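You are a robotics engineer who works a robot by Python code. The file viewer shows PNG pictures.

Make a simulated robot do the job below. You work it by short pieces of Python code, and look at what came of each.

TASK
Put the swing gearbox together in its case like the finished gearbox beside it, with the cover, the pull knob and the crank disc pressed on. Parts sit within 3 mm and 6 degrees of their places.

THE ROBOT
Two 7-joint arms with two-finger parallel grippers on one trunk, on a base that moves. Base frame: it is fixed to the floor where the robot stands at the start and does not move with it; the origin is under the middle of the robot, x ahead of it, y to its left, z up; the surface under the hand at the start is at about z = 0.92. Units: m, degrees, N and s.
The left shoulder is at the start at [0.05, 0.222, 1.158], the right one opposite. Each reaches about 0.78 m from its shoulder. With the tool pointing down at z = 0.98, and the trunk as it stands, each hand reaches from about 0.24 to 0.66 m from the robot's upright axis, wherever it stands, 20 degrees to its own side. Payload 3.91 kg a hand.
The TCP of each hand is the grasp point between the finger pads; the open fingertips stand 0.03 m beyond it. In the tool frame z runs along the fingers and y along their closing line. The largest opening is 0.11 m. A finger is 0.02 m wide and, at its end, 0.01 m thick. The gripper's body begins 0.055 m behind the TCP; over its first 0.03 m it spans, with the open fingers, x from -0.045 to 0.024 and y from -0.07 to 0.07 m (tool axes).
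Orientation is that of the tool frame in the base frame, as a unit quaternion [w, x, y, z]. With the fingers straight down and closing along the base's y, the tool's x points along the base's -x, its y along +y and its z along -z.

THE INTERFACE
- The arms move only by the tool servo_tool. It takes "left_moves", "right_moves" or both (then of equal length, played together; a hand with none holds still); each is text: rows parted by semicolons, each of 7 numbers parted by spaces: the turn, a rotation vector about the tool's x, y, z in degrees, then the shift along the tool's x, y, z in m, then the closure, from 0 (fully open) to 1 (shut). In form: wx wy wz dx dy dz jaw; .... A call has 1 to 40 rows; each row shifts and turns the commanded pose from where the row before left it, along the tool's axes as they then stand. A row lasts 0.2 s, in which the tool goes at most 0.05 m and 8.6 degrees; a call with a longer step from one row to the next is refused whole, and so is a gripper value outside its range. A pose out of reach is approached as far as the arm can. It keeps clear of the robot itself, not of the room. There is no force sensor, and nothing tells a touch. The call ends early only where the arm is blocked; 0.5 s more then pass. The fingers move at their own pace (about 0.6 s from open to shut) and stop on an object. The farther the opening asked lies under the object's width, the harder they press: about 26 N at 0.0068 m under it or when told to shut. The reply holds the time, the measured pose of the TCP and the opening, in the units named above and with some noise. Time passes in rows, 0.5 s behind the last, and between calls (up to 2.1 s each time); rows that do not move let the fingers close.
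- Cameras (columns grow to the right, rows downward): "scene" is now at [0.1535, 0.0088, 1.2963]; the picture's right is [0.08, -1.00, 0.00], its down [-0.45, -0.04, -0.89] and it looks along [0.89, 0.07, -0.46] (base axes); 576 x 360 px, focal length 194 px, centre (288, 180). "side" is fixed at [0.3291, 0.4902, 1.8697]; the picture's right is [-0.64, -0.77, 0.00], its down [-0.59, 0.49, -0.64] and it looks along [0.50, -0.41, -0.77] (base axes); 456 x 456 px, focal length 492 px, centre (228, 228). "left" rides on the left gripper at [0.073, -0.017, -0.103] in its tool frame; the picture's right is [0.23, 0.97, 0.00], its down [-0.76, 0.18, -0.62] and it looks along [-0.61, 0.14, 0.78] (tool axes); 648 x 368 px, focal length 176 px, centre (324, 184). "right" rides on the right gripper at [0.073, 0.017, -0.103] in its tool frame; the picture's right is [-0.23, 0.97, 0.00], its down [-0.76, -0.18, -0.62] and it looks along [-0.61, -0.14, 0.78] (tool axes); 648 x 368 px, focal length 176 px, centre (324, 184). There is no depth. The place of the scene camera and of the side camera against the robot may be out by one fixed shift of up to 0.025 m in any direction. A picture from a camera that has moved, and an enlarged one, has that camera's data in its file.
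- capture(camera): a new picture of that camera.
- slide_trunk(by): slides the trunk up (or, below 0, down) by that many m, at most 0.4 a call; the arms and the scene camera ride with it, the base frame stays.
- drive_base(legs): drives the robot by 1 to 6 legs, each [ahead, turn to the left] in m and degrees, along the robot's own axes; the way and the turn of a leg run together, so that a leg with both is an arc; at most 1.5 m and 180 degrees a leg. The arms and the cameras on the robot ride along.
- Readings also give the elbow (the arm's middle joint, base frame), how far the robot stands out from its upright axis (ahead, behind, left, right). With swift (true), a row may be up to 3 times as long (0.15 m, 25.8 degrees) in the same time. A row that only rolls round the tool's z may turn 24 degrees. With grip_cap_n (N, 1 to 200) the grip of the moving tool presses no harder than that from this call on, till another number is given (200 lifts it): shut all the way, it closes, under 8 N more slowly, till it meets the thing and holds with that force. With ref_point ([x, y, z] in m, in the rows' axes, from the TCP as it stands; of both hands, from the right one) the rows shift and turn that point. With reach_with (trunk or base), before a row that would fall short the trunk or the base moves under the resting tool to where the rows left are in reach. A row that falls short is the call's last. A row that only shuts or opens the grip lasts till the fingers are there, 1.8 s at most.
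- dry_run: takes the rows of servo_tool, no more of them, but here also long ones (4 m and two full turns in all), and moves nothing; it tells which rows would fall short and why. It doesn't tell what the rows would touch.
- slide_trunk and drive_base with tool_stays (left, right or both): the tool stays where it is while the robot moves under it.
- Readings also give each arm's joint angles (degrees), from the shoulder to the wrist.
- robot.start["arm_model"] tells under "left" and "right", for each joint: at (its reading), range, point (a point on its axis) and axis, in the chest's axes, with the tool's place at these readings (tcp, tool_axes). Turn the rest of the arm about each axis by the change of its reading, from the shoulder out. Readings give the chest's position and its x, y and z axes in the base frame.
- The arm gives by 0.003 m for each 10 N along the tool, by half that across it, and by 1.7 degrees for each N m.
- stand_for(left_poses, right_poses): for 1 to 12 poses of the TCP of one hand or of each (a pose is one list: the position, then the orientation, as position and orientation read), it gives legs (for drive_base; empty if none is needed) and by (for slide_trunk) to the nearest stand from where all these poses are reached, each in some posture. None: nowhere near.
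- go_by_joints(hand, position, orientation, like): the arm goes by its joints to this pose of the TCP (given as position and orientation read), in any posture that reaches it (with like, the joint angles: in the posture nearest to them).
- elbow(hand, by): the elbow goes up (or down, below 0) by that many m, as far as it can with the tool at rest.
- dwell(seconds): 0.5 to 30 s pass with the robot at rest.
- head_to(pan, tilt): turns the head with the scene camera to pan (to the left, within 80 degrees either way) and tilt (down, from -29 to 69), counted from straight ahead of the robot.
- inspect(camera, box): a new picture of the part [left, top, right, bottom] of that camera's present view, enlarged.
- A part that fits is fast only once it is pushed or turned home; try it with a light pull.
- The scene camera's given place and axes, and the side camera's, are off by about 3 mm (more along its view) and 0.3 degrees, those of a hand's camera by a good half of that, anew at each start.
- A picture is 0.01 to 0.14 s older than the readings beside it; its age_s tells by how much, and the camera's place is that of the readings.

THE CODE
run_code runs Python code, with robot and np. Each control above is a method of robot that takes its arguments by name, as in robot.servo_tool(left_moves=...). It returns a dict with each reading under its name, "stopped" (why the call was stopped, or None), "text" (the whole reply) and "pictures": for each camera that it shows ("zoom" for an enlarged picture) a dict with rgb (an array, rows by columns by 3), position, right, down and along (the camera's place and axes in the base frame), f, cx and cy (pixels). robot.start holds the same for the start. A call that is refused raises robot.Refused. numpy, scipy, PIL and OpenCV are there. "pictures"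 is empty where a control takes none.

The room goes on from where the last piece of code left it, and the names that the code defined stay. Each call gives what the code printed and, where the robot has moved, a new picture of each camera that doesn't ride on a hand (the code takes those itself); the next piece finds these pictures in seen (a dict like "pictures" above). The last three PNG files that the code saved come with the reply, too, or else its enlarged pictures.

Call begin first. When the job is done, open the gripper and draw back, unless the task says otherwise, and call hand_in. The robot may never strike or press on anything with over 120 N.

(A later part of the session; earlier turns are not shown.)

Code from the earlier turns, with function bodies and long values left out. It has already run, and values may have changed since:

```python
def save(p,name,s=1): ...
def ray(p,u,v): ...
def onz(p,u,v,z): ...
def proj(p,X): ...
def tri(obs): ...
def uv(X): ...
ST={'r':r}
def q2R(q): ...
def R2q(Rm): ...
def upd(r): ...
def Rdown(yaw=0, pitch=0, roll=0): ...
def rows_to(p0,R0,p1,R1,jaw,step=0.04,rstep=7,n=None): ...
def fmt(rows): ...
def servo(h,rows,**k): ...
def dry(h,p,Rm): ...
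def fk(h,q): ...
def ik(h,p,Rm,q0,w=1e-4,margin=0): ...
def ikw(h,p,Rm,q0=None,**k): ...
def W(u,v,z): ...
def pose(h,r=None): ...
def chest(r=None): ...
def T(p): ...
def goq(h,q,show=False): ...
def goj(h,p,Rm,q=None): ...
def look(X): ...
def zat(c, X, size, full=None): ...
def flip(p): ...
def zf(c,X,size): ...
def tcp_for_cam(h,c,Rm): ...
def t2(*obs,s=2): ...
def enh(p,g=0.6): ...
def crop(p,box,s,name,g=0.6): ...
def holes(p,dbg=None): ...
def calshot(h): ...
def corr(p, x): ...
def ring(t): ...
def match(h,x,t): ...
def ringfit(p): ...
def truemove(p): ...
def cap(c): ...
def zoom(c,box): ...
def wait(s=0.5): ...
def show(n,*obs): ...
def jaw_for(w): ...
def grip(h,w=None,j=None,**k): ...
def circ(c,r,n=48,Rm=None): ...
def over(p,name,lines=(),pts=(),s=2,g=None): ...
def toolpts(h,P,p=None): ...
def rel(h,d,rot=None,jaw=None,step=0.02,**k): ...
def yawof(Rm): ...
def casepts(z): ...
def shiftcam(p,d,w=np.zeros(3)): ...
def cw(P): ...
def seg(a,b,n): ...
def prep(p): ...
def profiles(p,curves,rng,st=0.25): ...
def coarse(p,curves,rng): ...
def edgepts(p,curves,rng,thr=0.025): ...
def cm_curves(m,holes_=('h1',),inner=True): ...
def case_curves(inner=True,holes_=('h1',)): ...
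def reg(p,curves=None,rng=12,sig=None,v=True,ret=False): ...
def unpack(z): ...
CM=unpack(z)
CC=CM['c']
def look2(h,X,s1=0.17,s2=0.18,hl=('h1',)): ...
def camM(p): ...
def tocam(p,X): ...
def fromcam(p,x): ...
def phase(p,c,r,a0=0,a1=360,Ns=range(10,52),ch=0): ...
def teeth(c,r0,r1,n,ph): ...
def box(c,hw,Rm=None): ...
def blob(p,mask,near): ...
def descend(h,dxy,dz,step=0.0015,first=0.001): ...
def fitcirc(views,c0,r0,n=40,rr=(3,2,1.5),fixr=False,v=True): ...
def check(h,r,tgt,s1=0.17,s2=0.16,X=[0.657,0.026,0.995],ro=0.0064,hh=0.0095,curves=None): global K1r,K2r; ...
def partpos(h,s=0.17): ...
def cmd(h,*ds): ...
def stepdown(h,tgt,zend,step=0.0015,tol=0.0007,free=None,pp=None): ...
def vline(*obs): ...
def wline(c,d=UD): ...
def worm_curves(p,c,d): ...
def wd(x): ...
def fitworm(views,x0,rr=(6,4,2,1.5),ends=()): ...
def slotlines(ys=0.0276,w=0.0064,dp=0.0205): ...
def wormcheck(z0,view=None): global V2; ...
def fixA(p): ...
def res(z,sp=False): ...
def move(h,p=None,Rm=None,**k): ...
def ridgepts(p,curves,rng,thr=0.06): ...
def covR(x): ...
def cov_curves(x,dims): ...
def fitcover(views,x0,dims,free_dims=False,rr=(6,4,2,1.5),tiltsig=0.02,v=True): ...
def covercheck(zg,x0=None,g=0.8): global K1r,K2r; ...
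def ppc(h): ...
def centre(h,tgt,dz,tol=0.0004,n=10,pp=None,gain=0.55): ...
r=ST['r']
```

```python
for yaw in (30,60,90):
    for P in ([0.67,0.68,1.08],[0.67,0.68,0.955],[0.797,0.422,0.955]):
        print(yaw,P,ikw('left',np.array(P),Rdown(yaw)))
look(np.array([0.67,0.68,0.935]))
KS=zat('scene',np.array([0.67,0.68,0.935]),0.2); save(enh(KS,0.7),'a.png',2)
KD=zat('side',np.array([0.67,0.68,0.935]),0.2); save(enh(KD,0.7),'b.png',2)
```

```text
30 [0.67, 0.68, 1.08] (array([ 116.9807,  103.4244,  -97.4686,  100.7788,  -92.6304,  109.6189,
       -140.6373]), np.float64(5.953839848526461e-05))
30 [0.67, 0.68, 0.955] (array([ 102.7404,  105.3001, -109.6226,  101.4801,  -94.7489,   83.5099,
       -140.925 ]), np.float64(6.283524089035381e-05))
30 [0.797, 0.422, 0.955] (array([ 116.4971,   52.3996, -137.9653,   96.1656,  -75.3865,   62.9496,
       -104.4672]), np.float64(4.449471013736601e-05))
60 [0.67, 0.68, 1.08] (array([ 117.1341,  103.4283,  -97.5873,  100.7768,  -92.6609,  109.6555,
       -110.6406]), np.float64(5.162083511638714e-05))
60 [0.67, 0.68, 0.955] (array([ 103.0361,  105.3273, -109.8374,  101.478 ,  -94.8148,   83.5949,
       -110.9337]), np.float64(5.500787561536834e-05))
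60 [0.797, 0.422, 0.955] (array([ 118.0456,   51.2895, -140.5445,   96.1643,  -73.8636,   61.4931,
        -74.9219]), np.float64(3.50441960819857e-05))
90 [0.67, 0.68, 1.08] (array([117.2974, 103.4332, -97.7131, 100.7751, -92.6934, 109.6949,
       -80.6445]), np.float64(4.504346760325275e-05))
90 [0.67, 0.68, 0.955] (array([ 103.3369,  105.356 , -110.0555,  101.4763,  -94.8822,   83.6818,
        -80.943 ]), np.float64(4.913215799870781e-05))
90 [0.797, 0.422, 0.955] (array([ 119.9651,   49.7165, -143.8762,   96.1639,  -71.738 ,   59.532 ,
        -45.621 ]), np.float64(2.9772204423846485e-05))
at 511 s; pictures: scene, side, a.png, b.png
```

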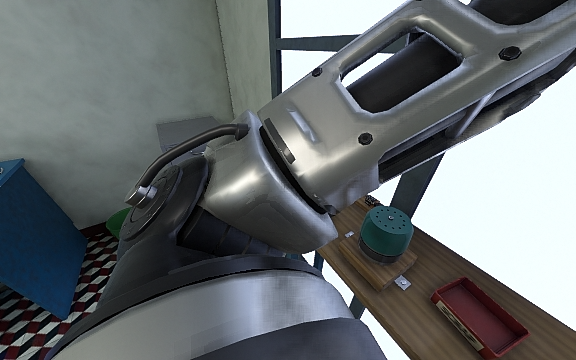

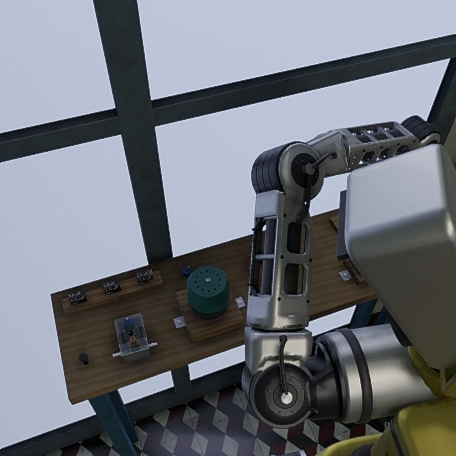

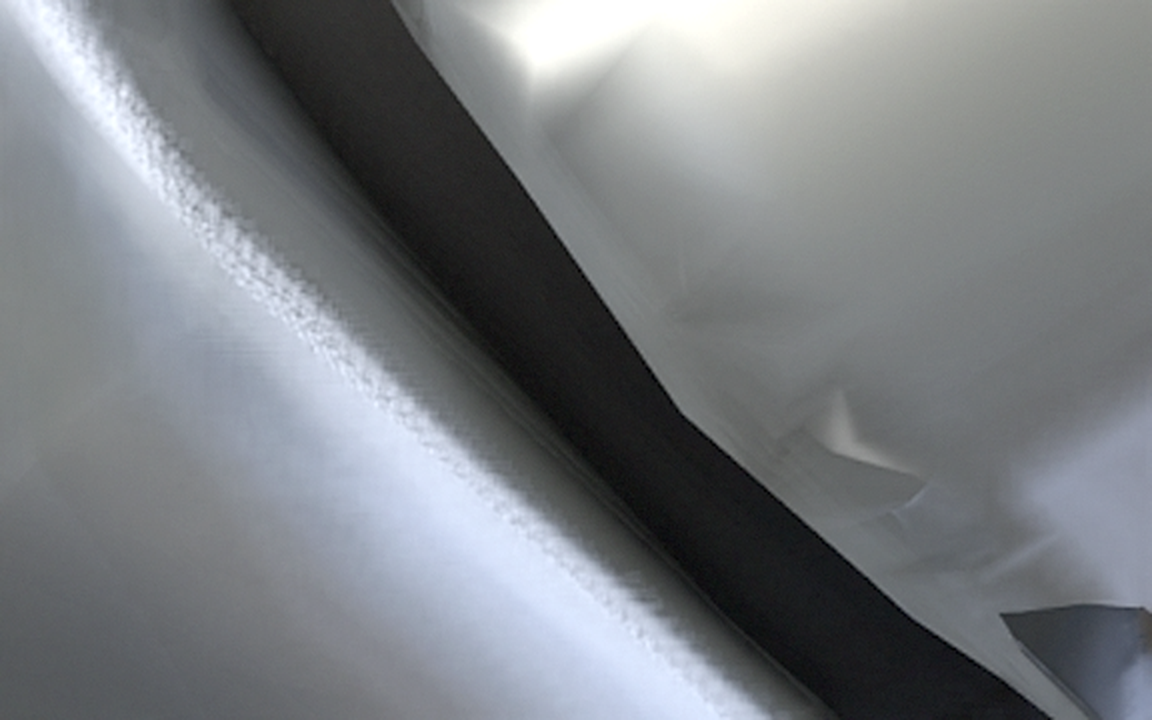

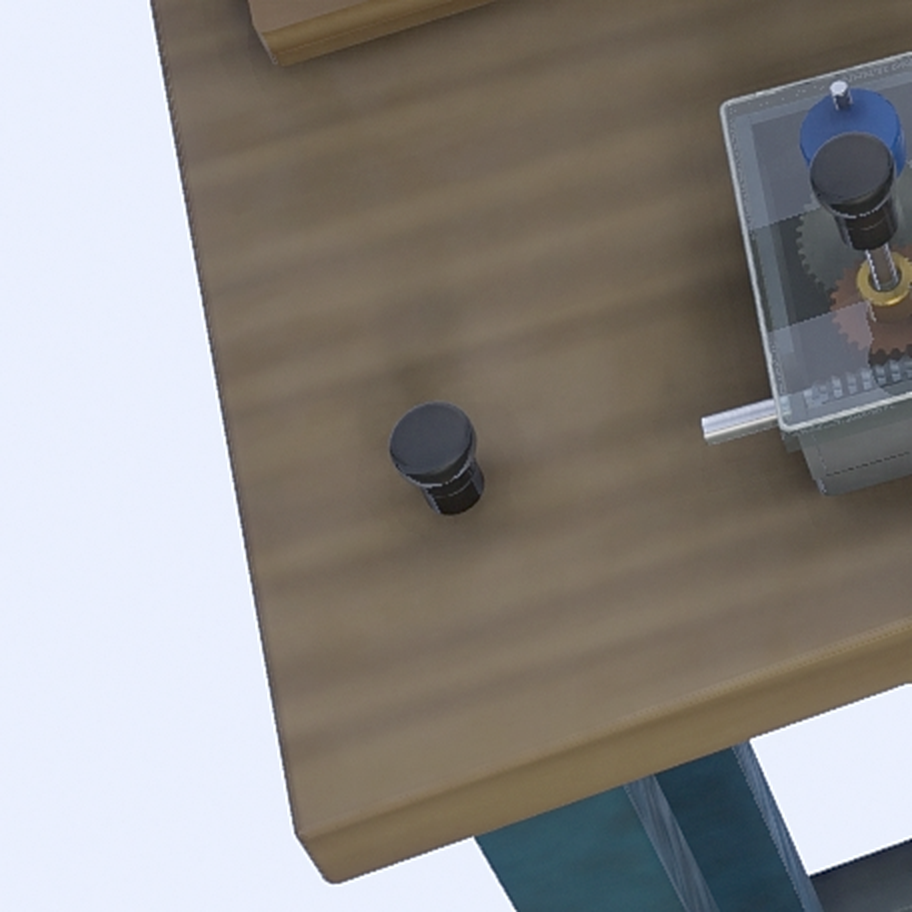

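```python
print(onz(KD,432/2,440/2,0.947), onz(KD,455/2,490/2,0.9203))
rel('left',np.array([0,0,0.02]),step=0.02)
upd(robot.drive_base(legs=[[0,20]]))
print(ST['r']['robot x, y, heading'],pose('left')[0],pose('right')[0], ST['r']['stopped'])
for P in ([0.67,0.40,1.14],[0.67,0.68,1.13],[0.67,0.68,1.05],[0.67,0.68,0.955]):
    print(P,np.round(ikw('left',np.array(P),Rdown(90))[0]),ikw('left',np.array(P),Rdown(90))[1])
print(dry('left',np.array([0.67,0.68,1.13]),Rdown(90)))
```

```text
[0.6696 0.6826 0.947 ] [0.6707 0.6832 0.9203]
left at [0.6563 0.0243 1.1405] tilt [0. 0.] yaw 89.4 open 0.0438
[0.3324, 0.0999, -10.7] [0.6948 0.1618 1.1406] [ 0.6429 -0.063   1.1509] None
[0.67, 0.4, 1.14] [ 133.   35. -119.  104.  -57.   81.  -40.] 2.1490588292497408e-05
[0.67, 0.68, 1.13] [ 136.   62. -131.   84.  -71.   93.  -83.] 3.254812245369133e-05
[0.67, 0.68, 1.05] [ 130.   64. -136.   89.  -74.   81.  -81.] 3.568869678684629e-05
[0.67, 0.68, 0.955] [ 119.   62. -141.   88.  -75.   66.  -81.] 3.7225593142290855e-05
every row is in reach
None
at 513 s; pictures: scene, side
```

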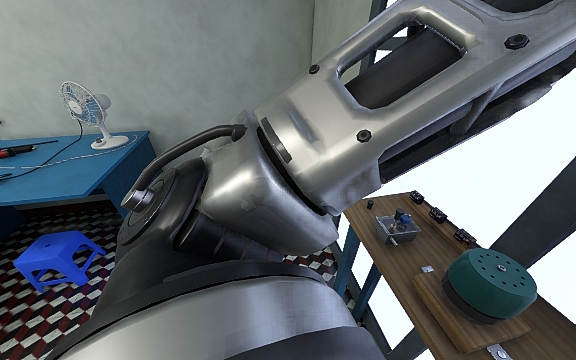

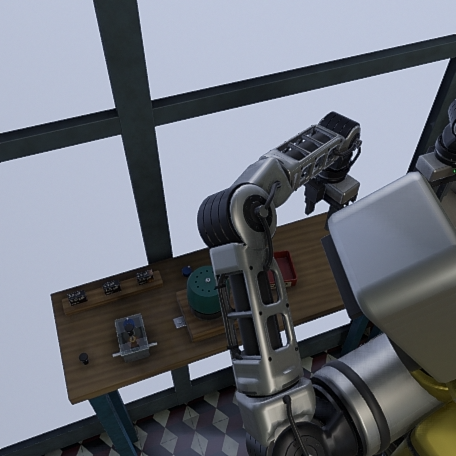

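```python
move('left',np.array([0.67,0.40,1.14]),Rdown(90),step=0.04)
move('left',np.array([0.67,0.683,1.12]),Rdown(90),step=0.04)
move('left',np.array([0.67,0.683,1.02]),Rdown(90),step=0.025)
KN=np.array([0.670,0.683,0.935])
look(KN)
N1=zf('left',KN,0.12); save(enh(N1,0.6),'a.png',2)
N1s=zat('scene',KN,0.16); save(enh(N1s,0.6),'b.png',2)
```

```text
left at [0.6693 0.401  1.1387] err mm [-0.7  1.  -1.3] rot err [0.   0.   0.02] open 0.0438
left at [0.6728 0.6794 1.1224] err mm [ 2.8 -3.6  2.4] rot err [-0.03  0.16  0.02] open 0.0438
left at [0.6679 0.6844 1.0201] err mm [-2.1  1.4  0.1] rot err [-0.03  0.16  0.11] open 0.0438
at 520 s; pictures: scene, side, a.png, b.png
```

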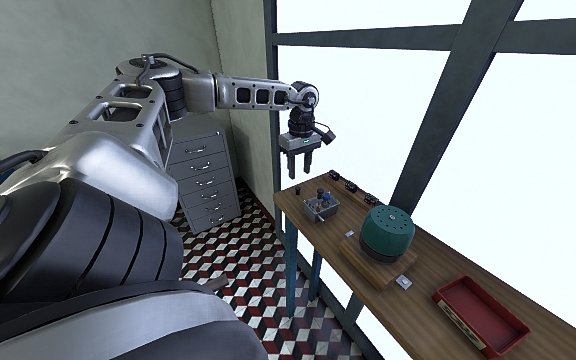

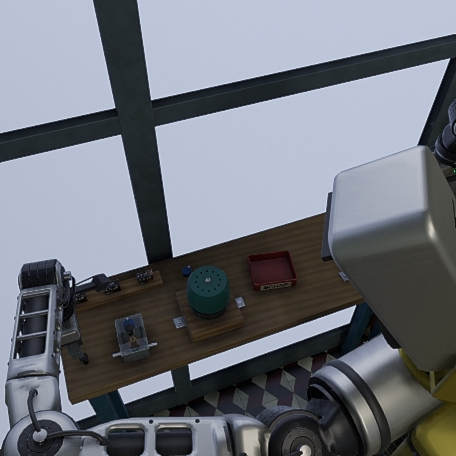

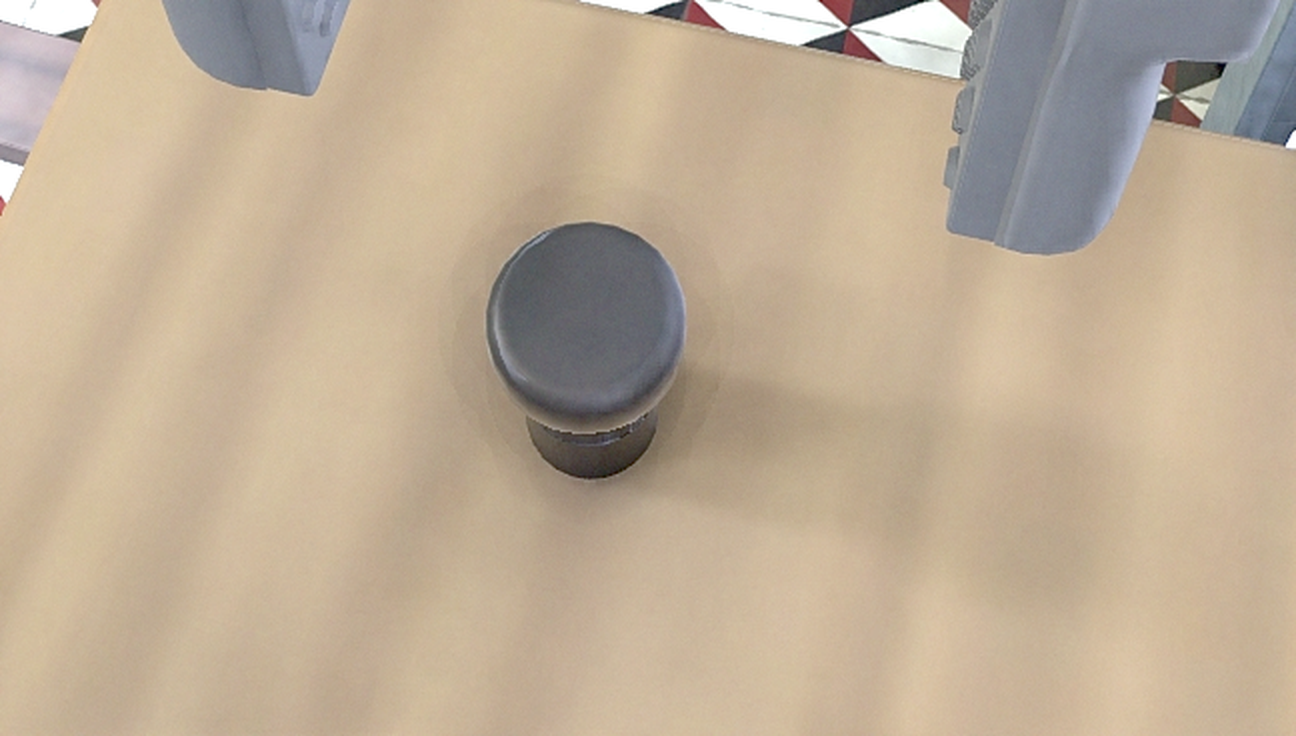

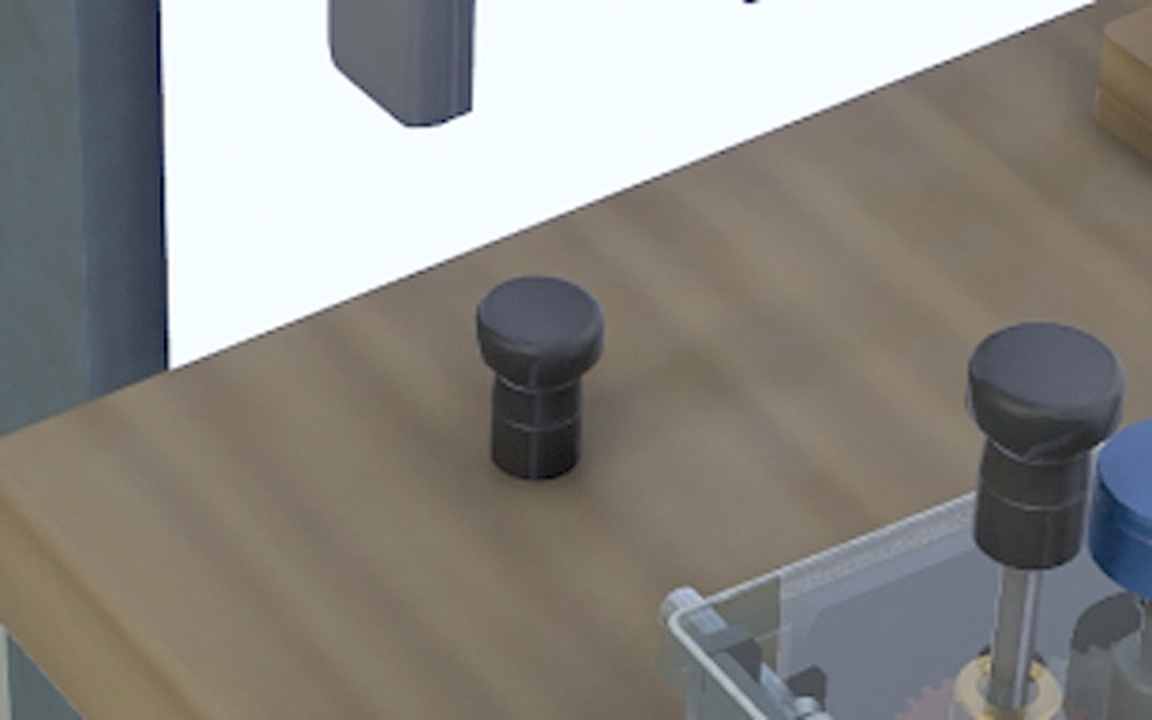

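```python
print(t2((N1,586,313),(N1s,540,315),(KD,432,440)))
print(t2((N1,586,313),(N1s,540,315)))
print('bottom', onz(N1,592/2,420/2,0.9203), onz(N1s,535/2,452/2,0.9203))
for nm,p,a,b,z in (('head',N1,(486,322),(686,322),0.945),('stem',N1,(527,420),(657,420),0.9203),('head',N1s,(476,325),(605,328),0.945),('stem',N1s,(491,452),(580,452),0.9203)):
    A=onz(p,a[0]/2,a[1]/2,z);B=onz(p,b[0]/2,b[1]/2,z); print(nm,np.linalg.norm(A-B),(A+B)/2)
```

```text
(array([0.6657, 0.682 , 0.9476]), [[np.float64(11.2), np.float64(4.6)], [np.float64(8.8), np.float64(-15.4)], [np.float64(5.2), np.float64(13.6)]])
(array([0.6646, 0.6829, 0.9451]), [[np.float64(1.6), np.float64(4.0)], [np.float64(-2.0), np.float64(-1.2)]])
bottom [0.6644 0.6822 0.9203] [0.6649 0.6827 0.9203]
head 0.017818408075203032 [0.6645 0.6824 0.945 ]
stem 0.012801307672912087 [0.6644 0.6822 0.9203]
head 0.017704076101615267 [0.6633 0.6804 0.945 ]
stem 0.012564239493283834 [0.6649 0.6826 0.9203]
at 520 s; pictures: none, as the robot has not moved
```

```python
KN=np.array([0.6645,0.6825,0.9458])
grip('left',0.036)
move('left',np.array([KN[0],KN[1],0.985]),Rdown(90),step=0.015)
move('left',np.array([KN[0],KN[1],0.9615]),Rdown(90),step=0.008)
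wait(0.4)
print(pose('left')[0])
N2=zf('left',KN-[0,0,0.01],0.10); save(enh(N2,0.6),'a.png',2)
N2s=zat('scene',KN-[0,0,0.01],0.14); save(enh(N2s,0.6),'b.png',2)
```

```text
left opening 0.0355
left at [0.6643 0.6813 0.9849] err mm [-0.2 -1.2 -0.1] rot err [ 0.    0.   -0.05] open 0.0355
left at [0.6651 0.683  0.9609] err mm [ 0.6  0.5 -0.6] rot err [ 0.    0.   -0.05] open 0.0355
Traceback (most recent call last):
  File "code107", line 5, in <module>
    wait(0.4)
    ~~~~^^^^^
  File "code28", line 7, in wait
    def wait(s=0.5): return upd(robot.dwell(seconds=s))
                                ~~~~~~~~~~~^^^^^^^^^^^
Refused: 0.4 is not a number from 0.5 to 30
at 523 s; pictures: scene, side
```

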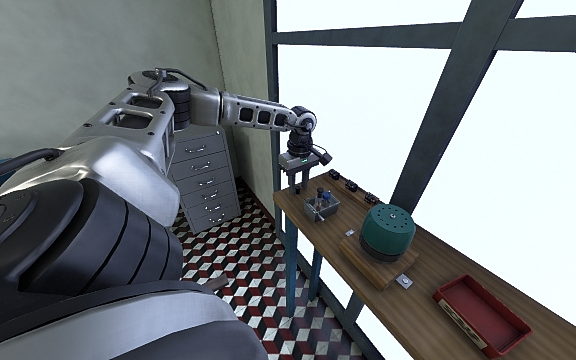

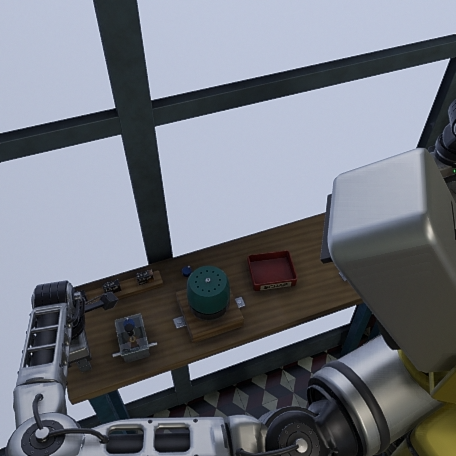

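```python
wait(0.5)
print(pose('left')[0])
N2=zf('left',KN-[0,0,0.01],0.10)
N2s=zat('scene',KN-[0,0,0.01],0.14)
tp=pose('left')[0]
ln=[np.array([tp+[0,0,-0.045],tp+[0,0,0.0]]),circ(KN-[0,0,0.002],0.0089),circ(KN-[0,0,0.0255],0.00635)]
over(N2,'a.png',ln,g=0.6); over(N2s,'b.png',ln,g=0.6)
```

```text
[0.665  0.6831 0.9607]
at 524 s; pictures: scene, side, a.png, b.png
```

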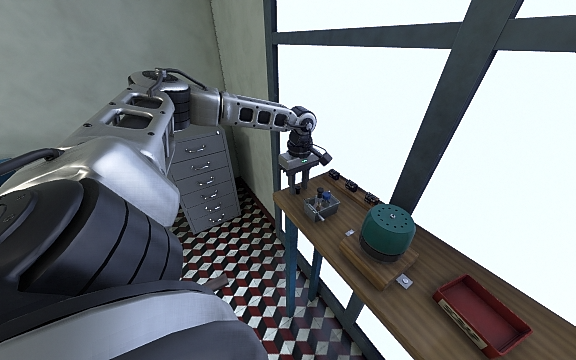

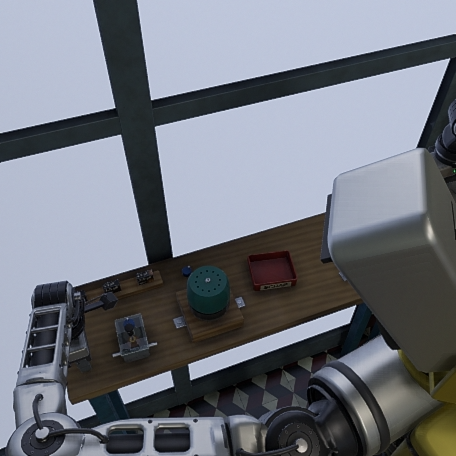

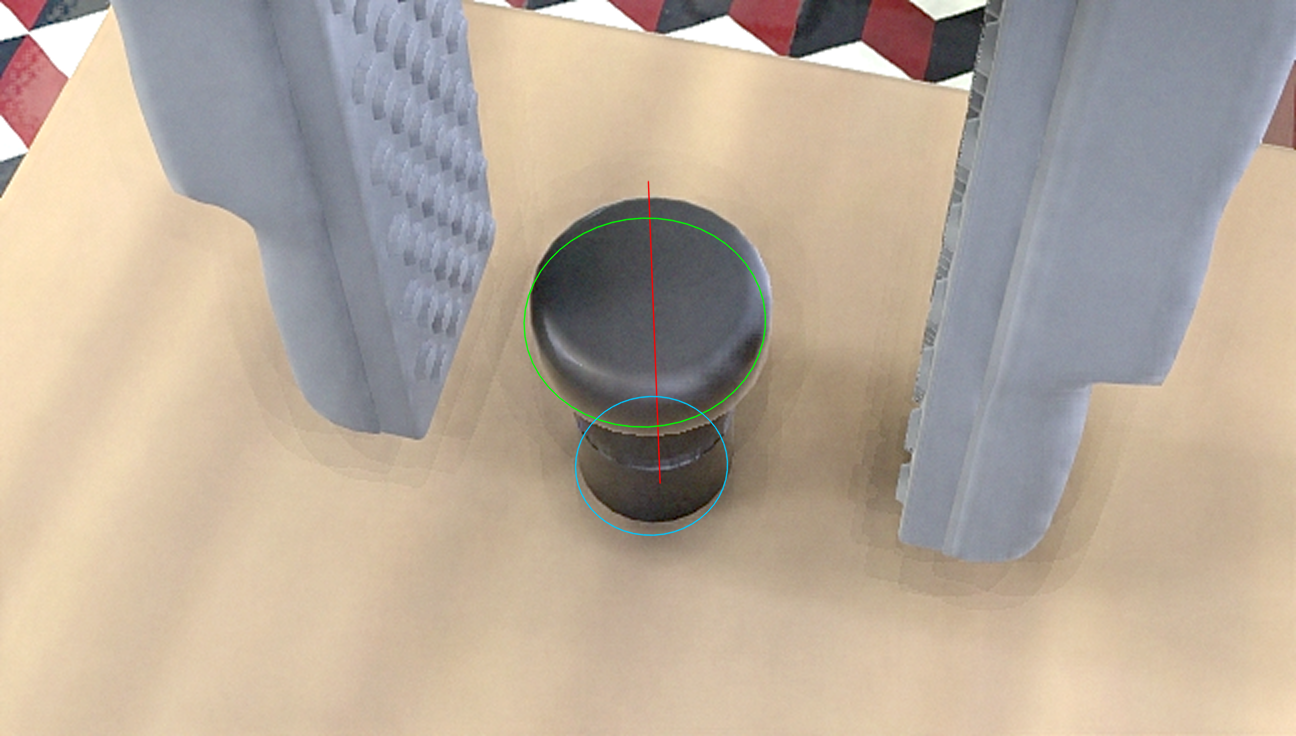

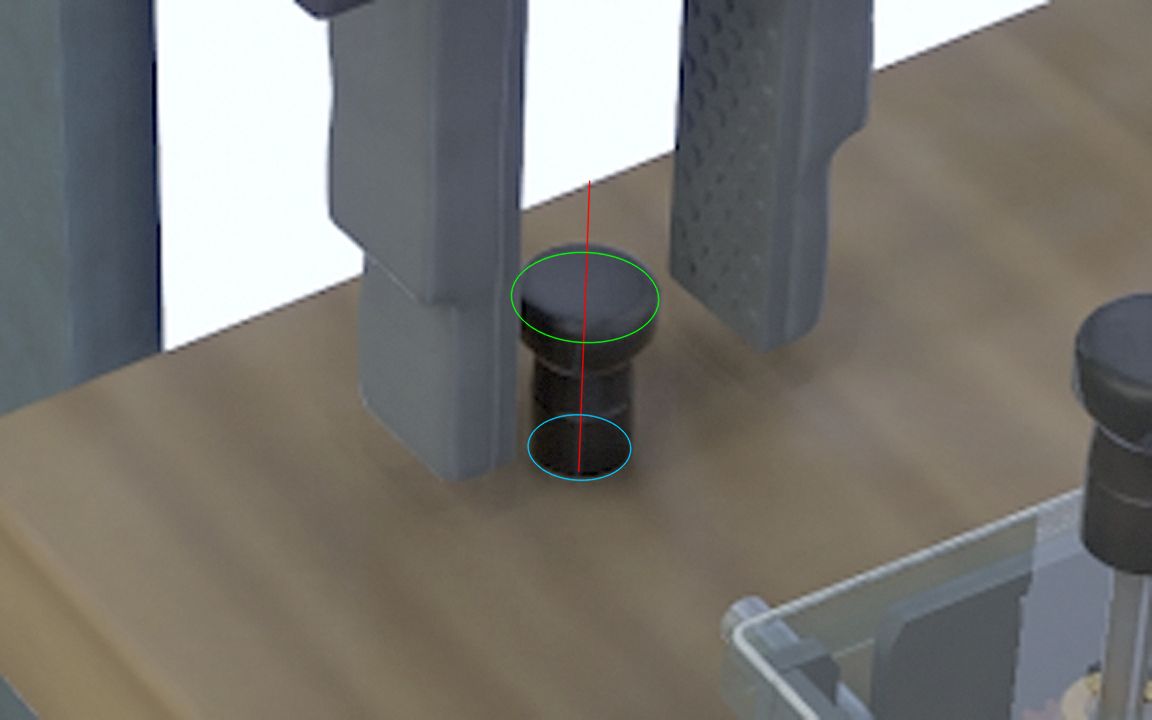

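```python
grip('left',j=1.0,grip_cap_n=5)
wait(0.5)
grip('left',j=1.0,grip_cap_n=200)
wait(0.5)
print(pose('left'))
N3=zf('left',KN-[0,0,0.01],0.10)
N3s=zat('scene',KN-[0,0,0.01],0.14)
save(enh(N3,0.6),'a.png',2); save(enh(N3s,0.6),'b.png',2)
rel('left',np.array([0,0,0.02]),step=0.007)
N4=zf('left',KN+[0,0,0.01],0.10); save(enh(N4,0.6),'c.png',2)
```

```text
left opening 0.0171
left opening 0.0163
(array([0.665 , 0.6832, 0.9607]), Rotation.from_matrix(array([[-0.0009, -1.    ,  0.    ],
                            [-1.    ,  0.0009,  0.    ],
                            [-0.    ,  0.    , -1.    ]])))
left at [0.6655 0.6831 0.9815] tilt [0.07 0.09] yaw 89.9 open 0.0163
at 528 s; pictures: scene, side, a.png, b.png, c.png
```

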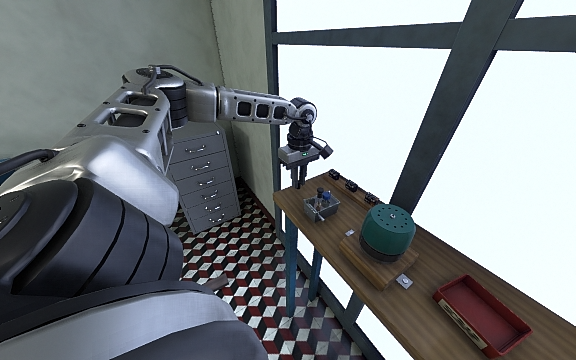

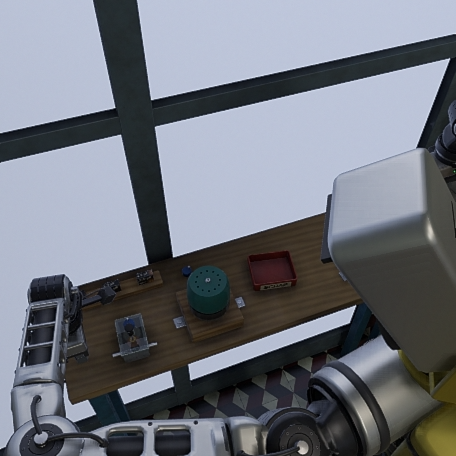

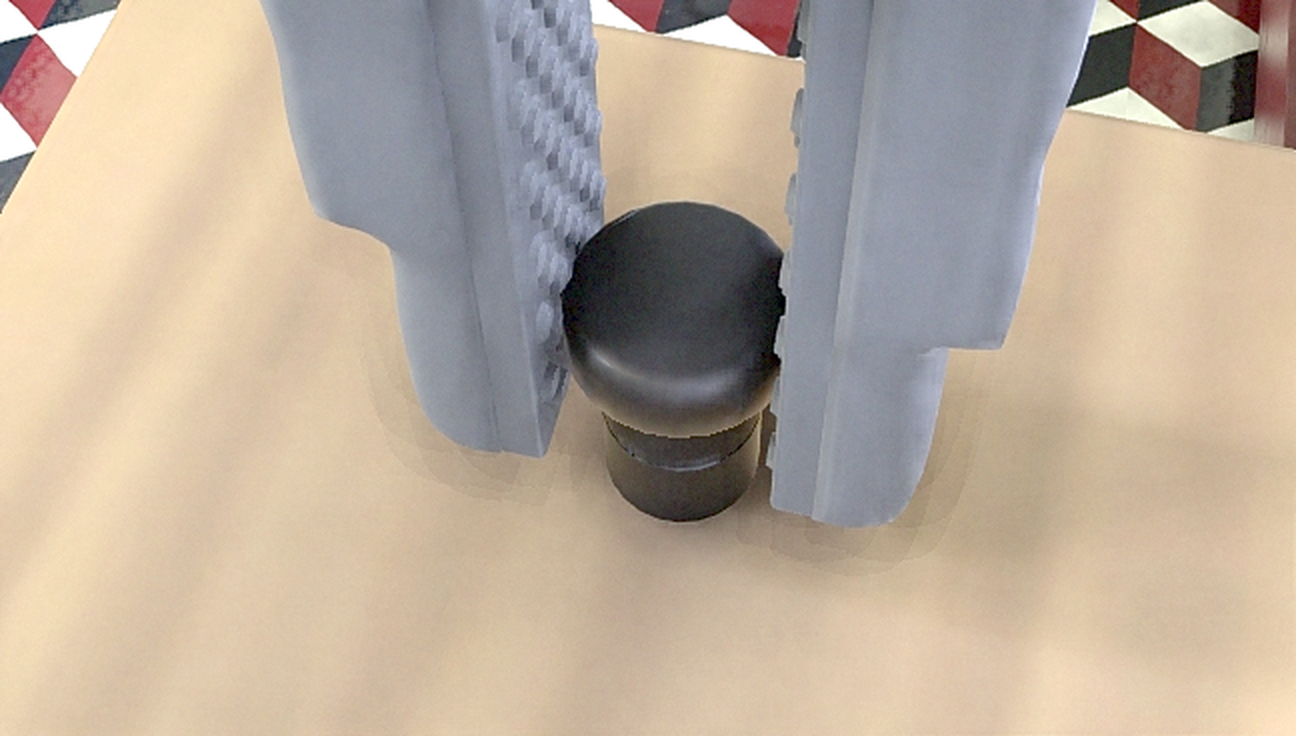

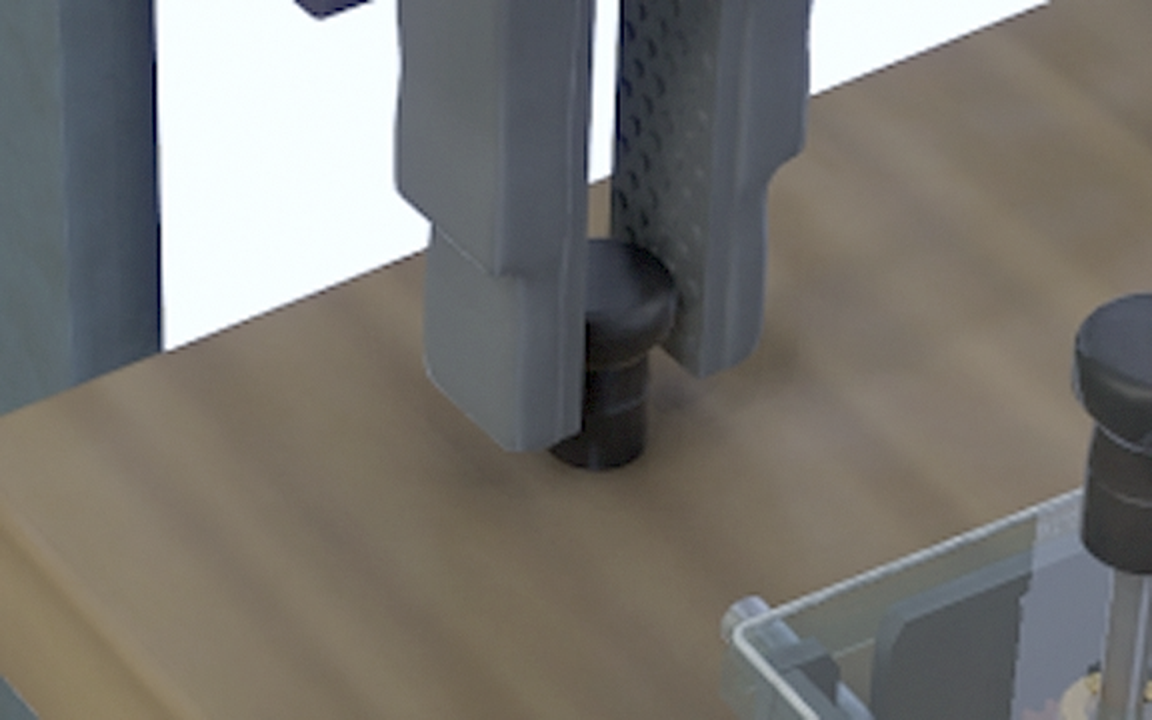

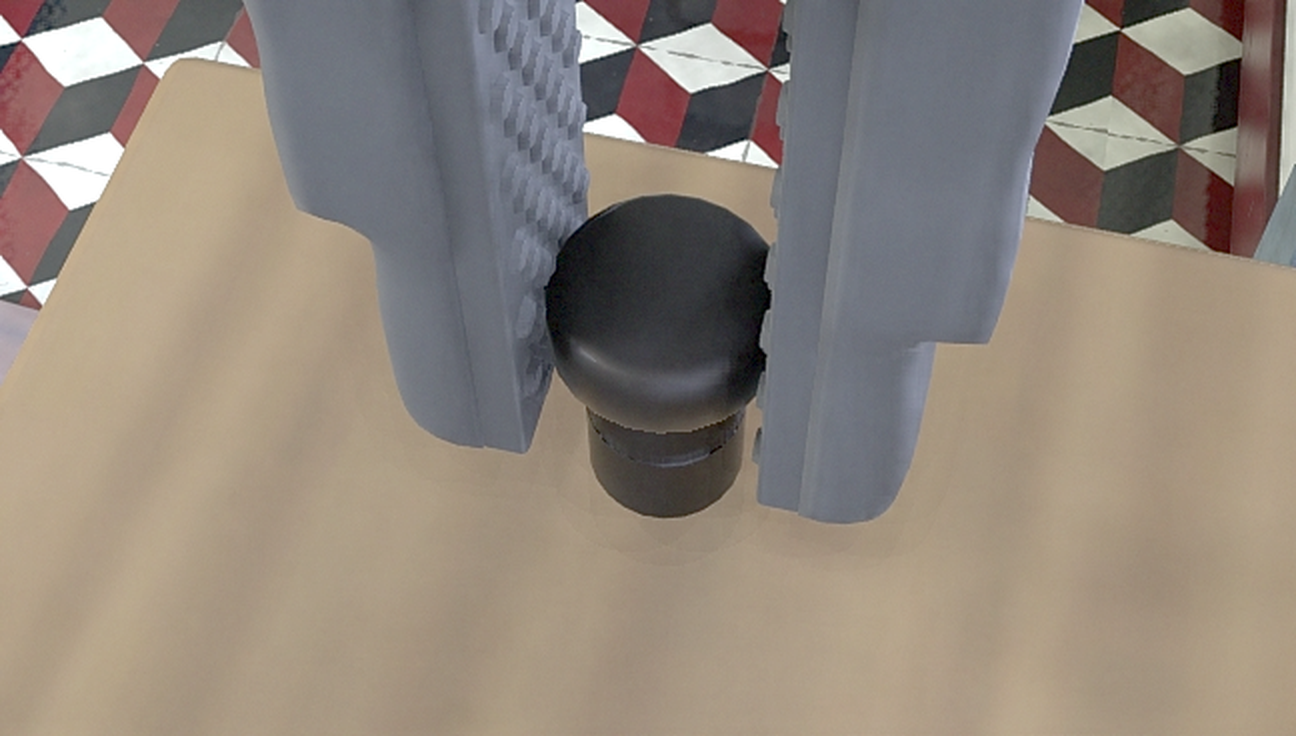

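```python
move('left',np.array([0.667,0.683,1.14]),Rdown(90),step=0.03)
move('left',np.array([0.68,0.40,1.14]),Rdown(90),step=0.035)
move('left',np.array([0.695,0.175,1.14]),Rdown(90),step=0.035)
upd(robot.drive_base(legs=[[0,-20]]))
print(ST['r']['robot x, y, heading'],pose('left')[0],pose('right')[0], ST['r']['stopped'])
look(CC+[0,0,0.02])
move('left',np.array([0.6571,0.0351,1.068]),Rdown(89.5),step=0.02)
wait(0.5)
K1r,K2r=look2('left',np.array([0.657,0.028,1.005]),0.17,0.15,hl=())
save(enh(K1r,0.6),'a.png',2); save(enh(K2r,0.6),'b.png',2)
```

```text
left at [0.6663 0.6833 1.1405] err mm [-0.7  0.3  0.5] rot err [ 0.07  0.09 -0.05] open 0.0163
left at [0.6811 0.4014 1.1395] err mm [ 1.1  1.4 -0.5] rot err [-0.27 -0.37  0.11] open 0.0163
left at [0.696  0.1722 1.1403] err mm [ 1.  -2.8  0.3] rot err [ 0.03 -0.16  0.11] open 0.0163
[0.3342, 0.0999, -30.7] [0.6617 0.0342 1.1406] [ 0.531  -0.1702  1.1493] None
left at [0.6559 0.0374 1.0667] err mm [-1.2  2.3 -1.3] rot err [ 0.    0.   -0.22] open 0.0163
reg left [-1.  -1.7 -2.2 -2.2  0.7  0.5] inl 77 / 184
reg scene [-0.3 -1.3 -1.5  0.1  0.2 -0.4] inl 102 / 184
at 539 s; pictures: scene, side, a.png, b.png
```

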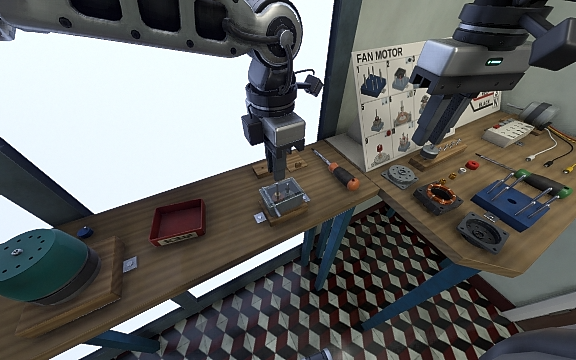

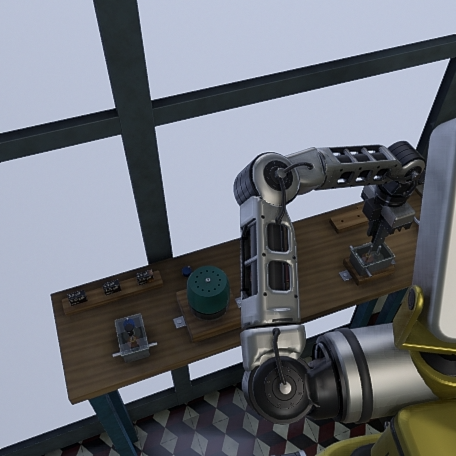

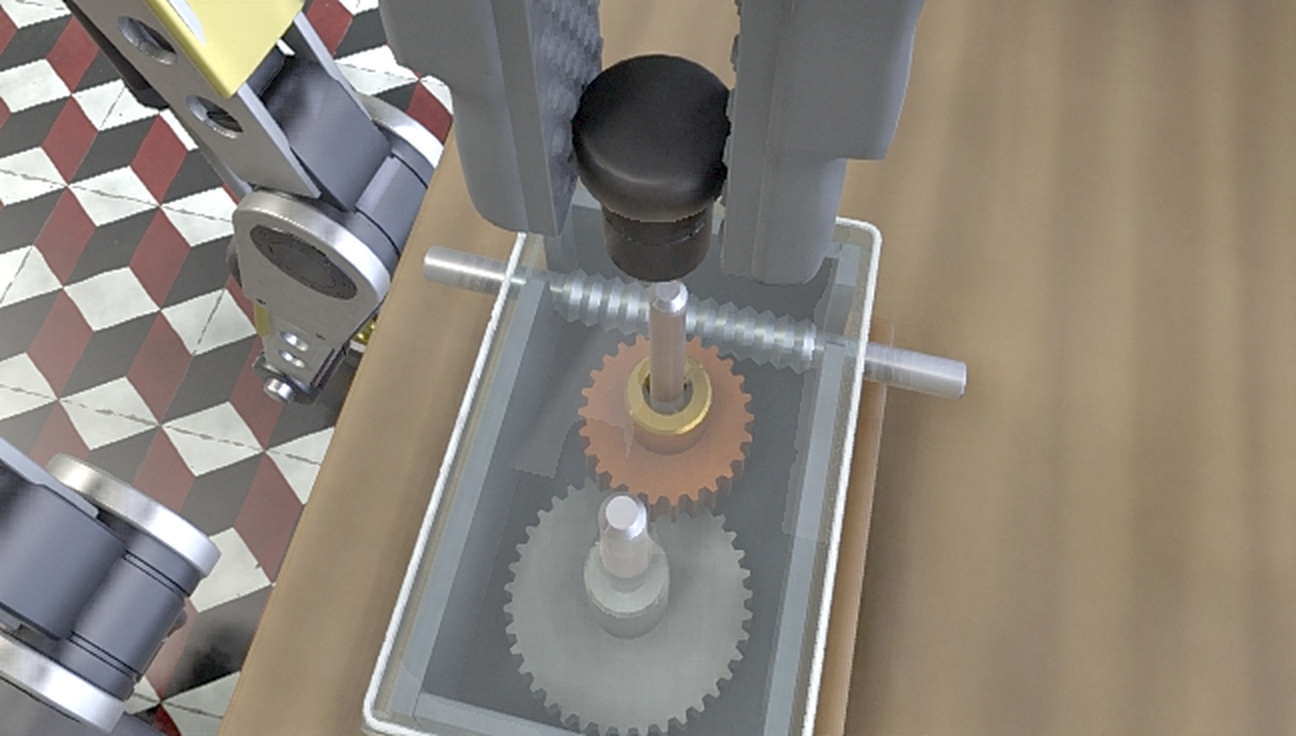

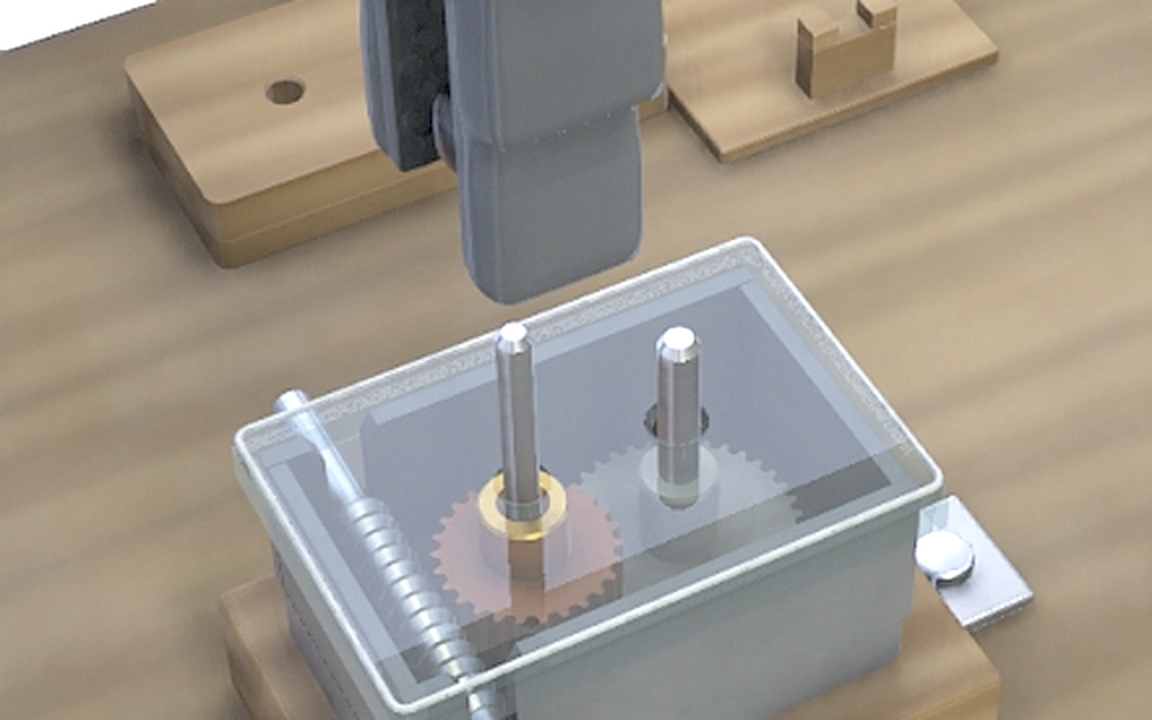

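```python
move('left',np.array([0.6571,0.0351,1.068]),Rdown(0),step=0.02)
move('left',np.array([0.6571,0.0351,1.062]),Rdown(0),step=0.02)
wait(0.5)
K1r,K2r=look2('left',np.array([0.657,0.028,1.005]),0.17,0.15,hl=())
Q1=zf('left',np.array([0.657,0.035,1.018]),0.07); Q2=zat('scene',np.array([0.657,0.035,1.018]),0.08)
save(enh(K1r,0.6),'c.png',2); save(enh(Q1,0.6),'a.png',2); save(enh(Q2,0.6),'b.png',2)
print(Q1['position'],Q2['position'])
```

```text
left at [0.6574 0.0351 1.0666] err mm [ 0.3  0.  -1.4] rot err [ 0.    0.   -0.26] open 0.0163
left at [0.6577 0.0345 1.0619] err mm [ 0.6 -0.6 -0.1] rot err [ 0.    0.   -0.14] open 0.0163
reg left [-0.8 -0.1 -0.5 -0.4  0.5  0.6] inl 77 / 184
reg scene [-0.3 -1.3 -1.6  0.2  0.1 -0.4] inl 96 / 184
[0.5879 0.0177 1.1649] [0.4084 0.1483 1.2975]
at 543 s; pictures: scene, side, c.png, a.png, b.png
```

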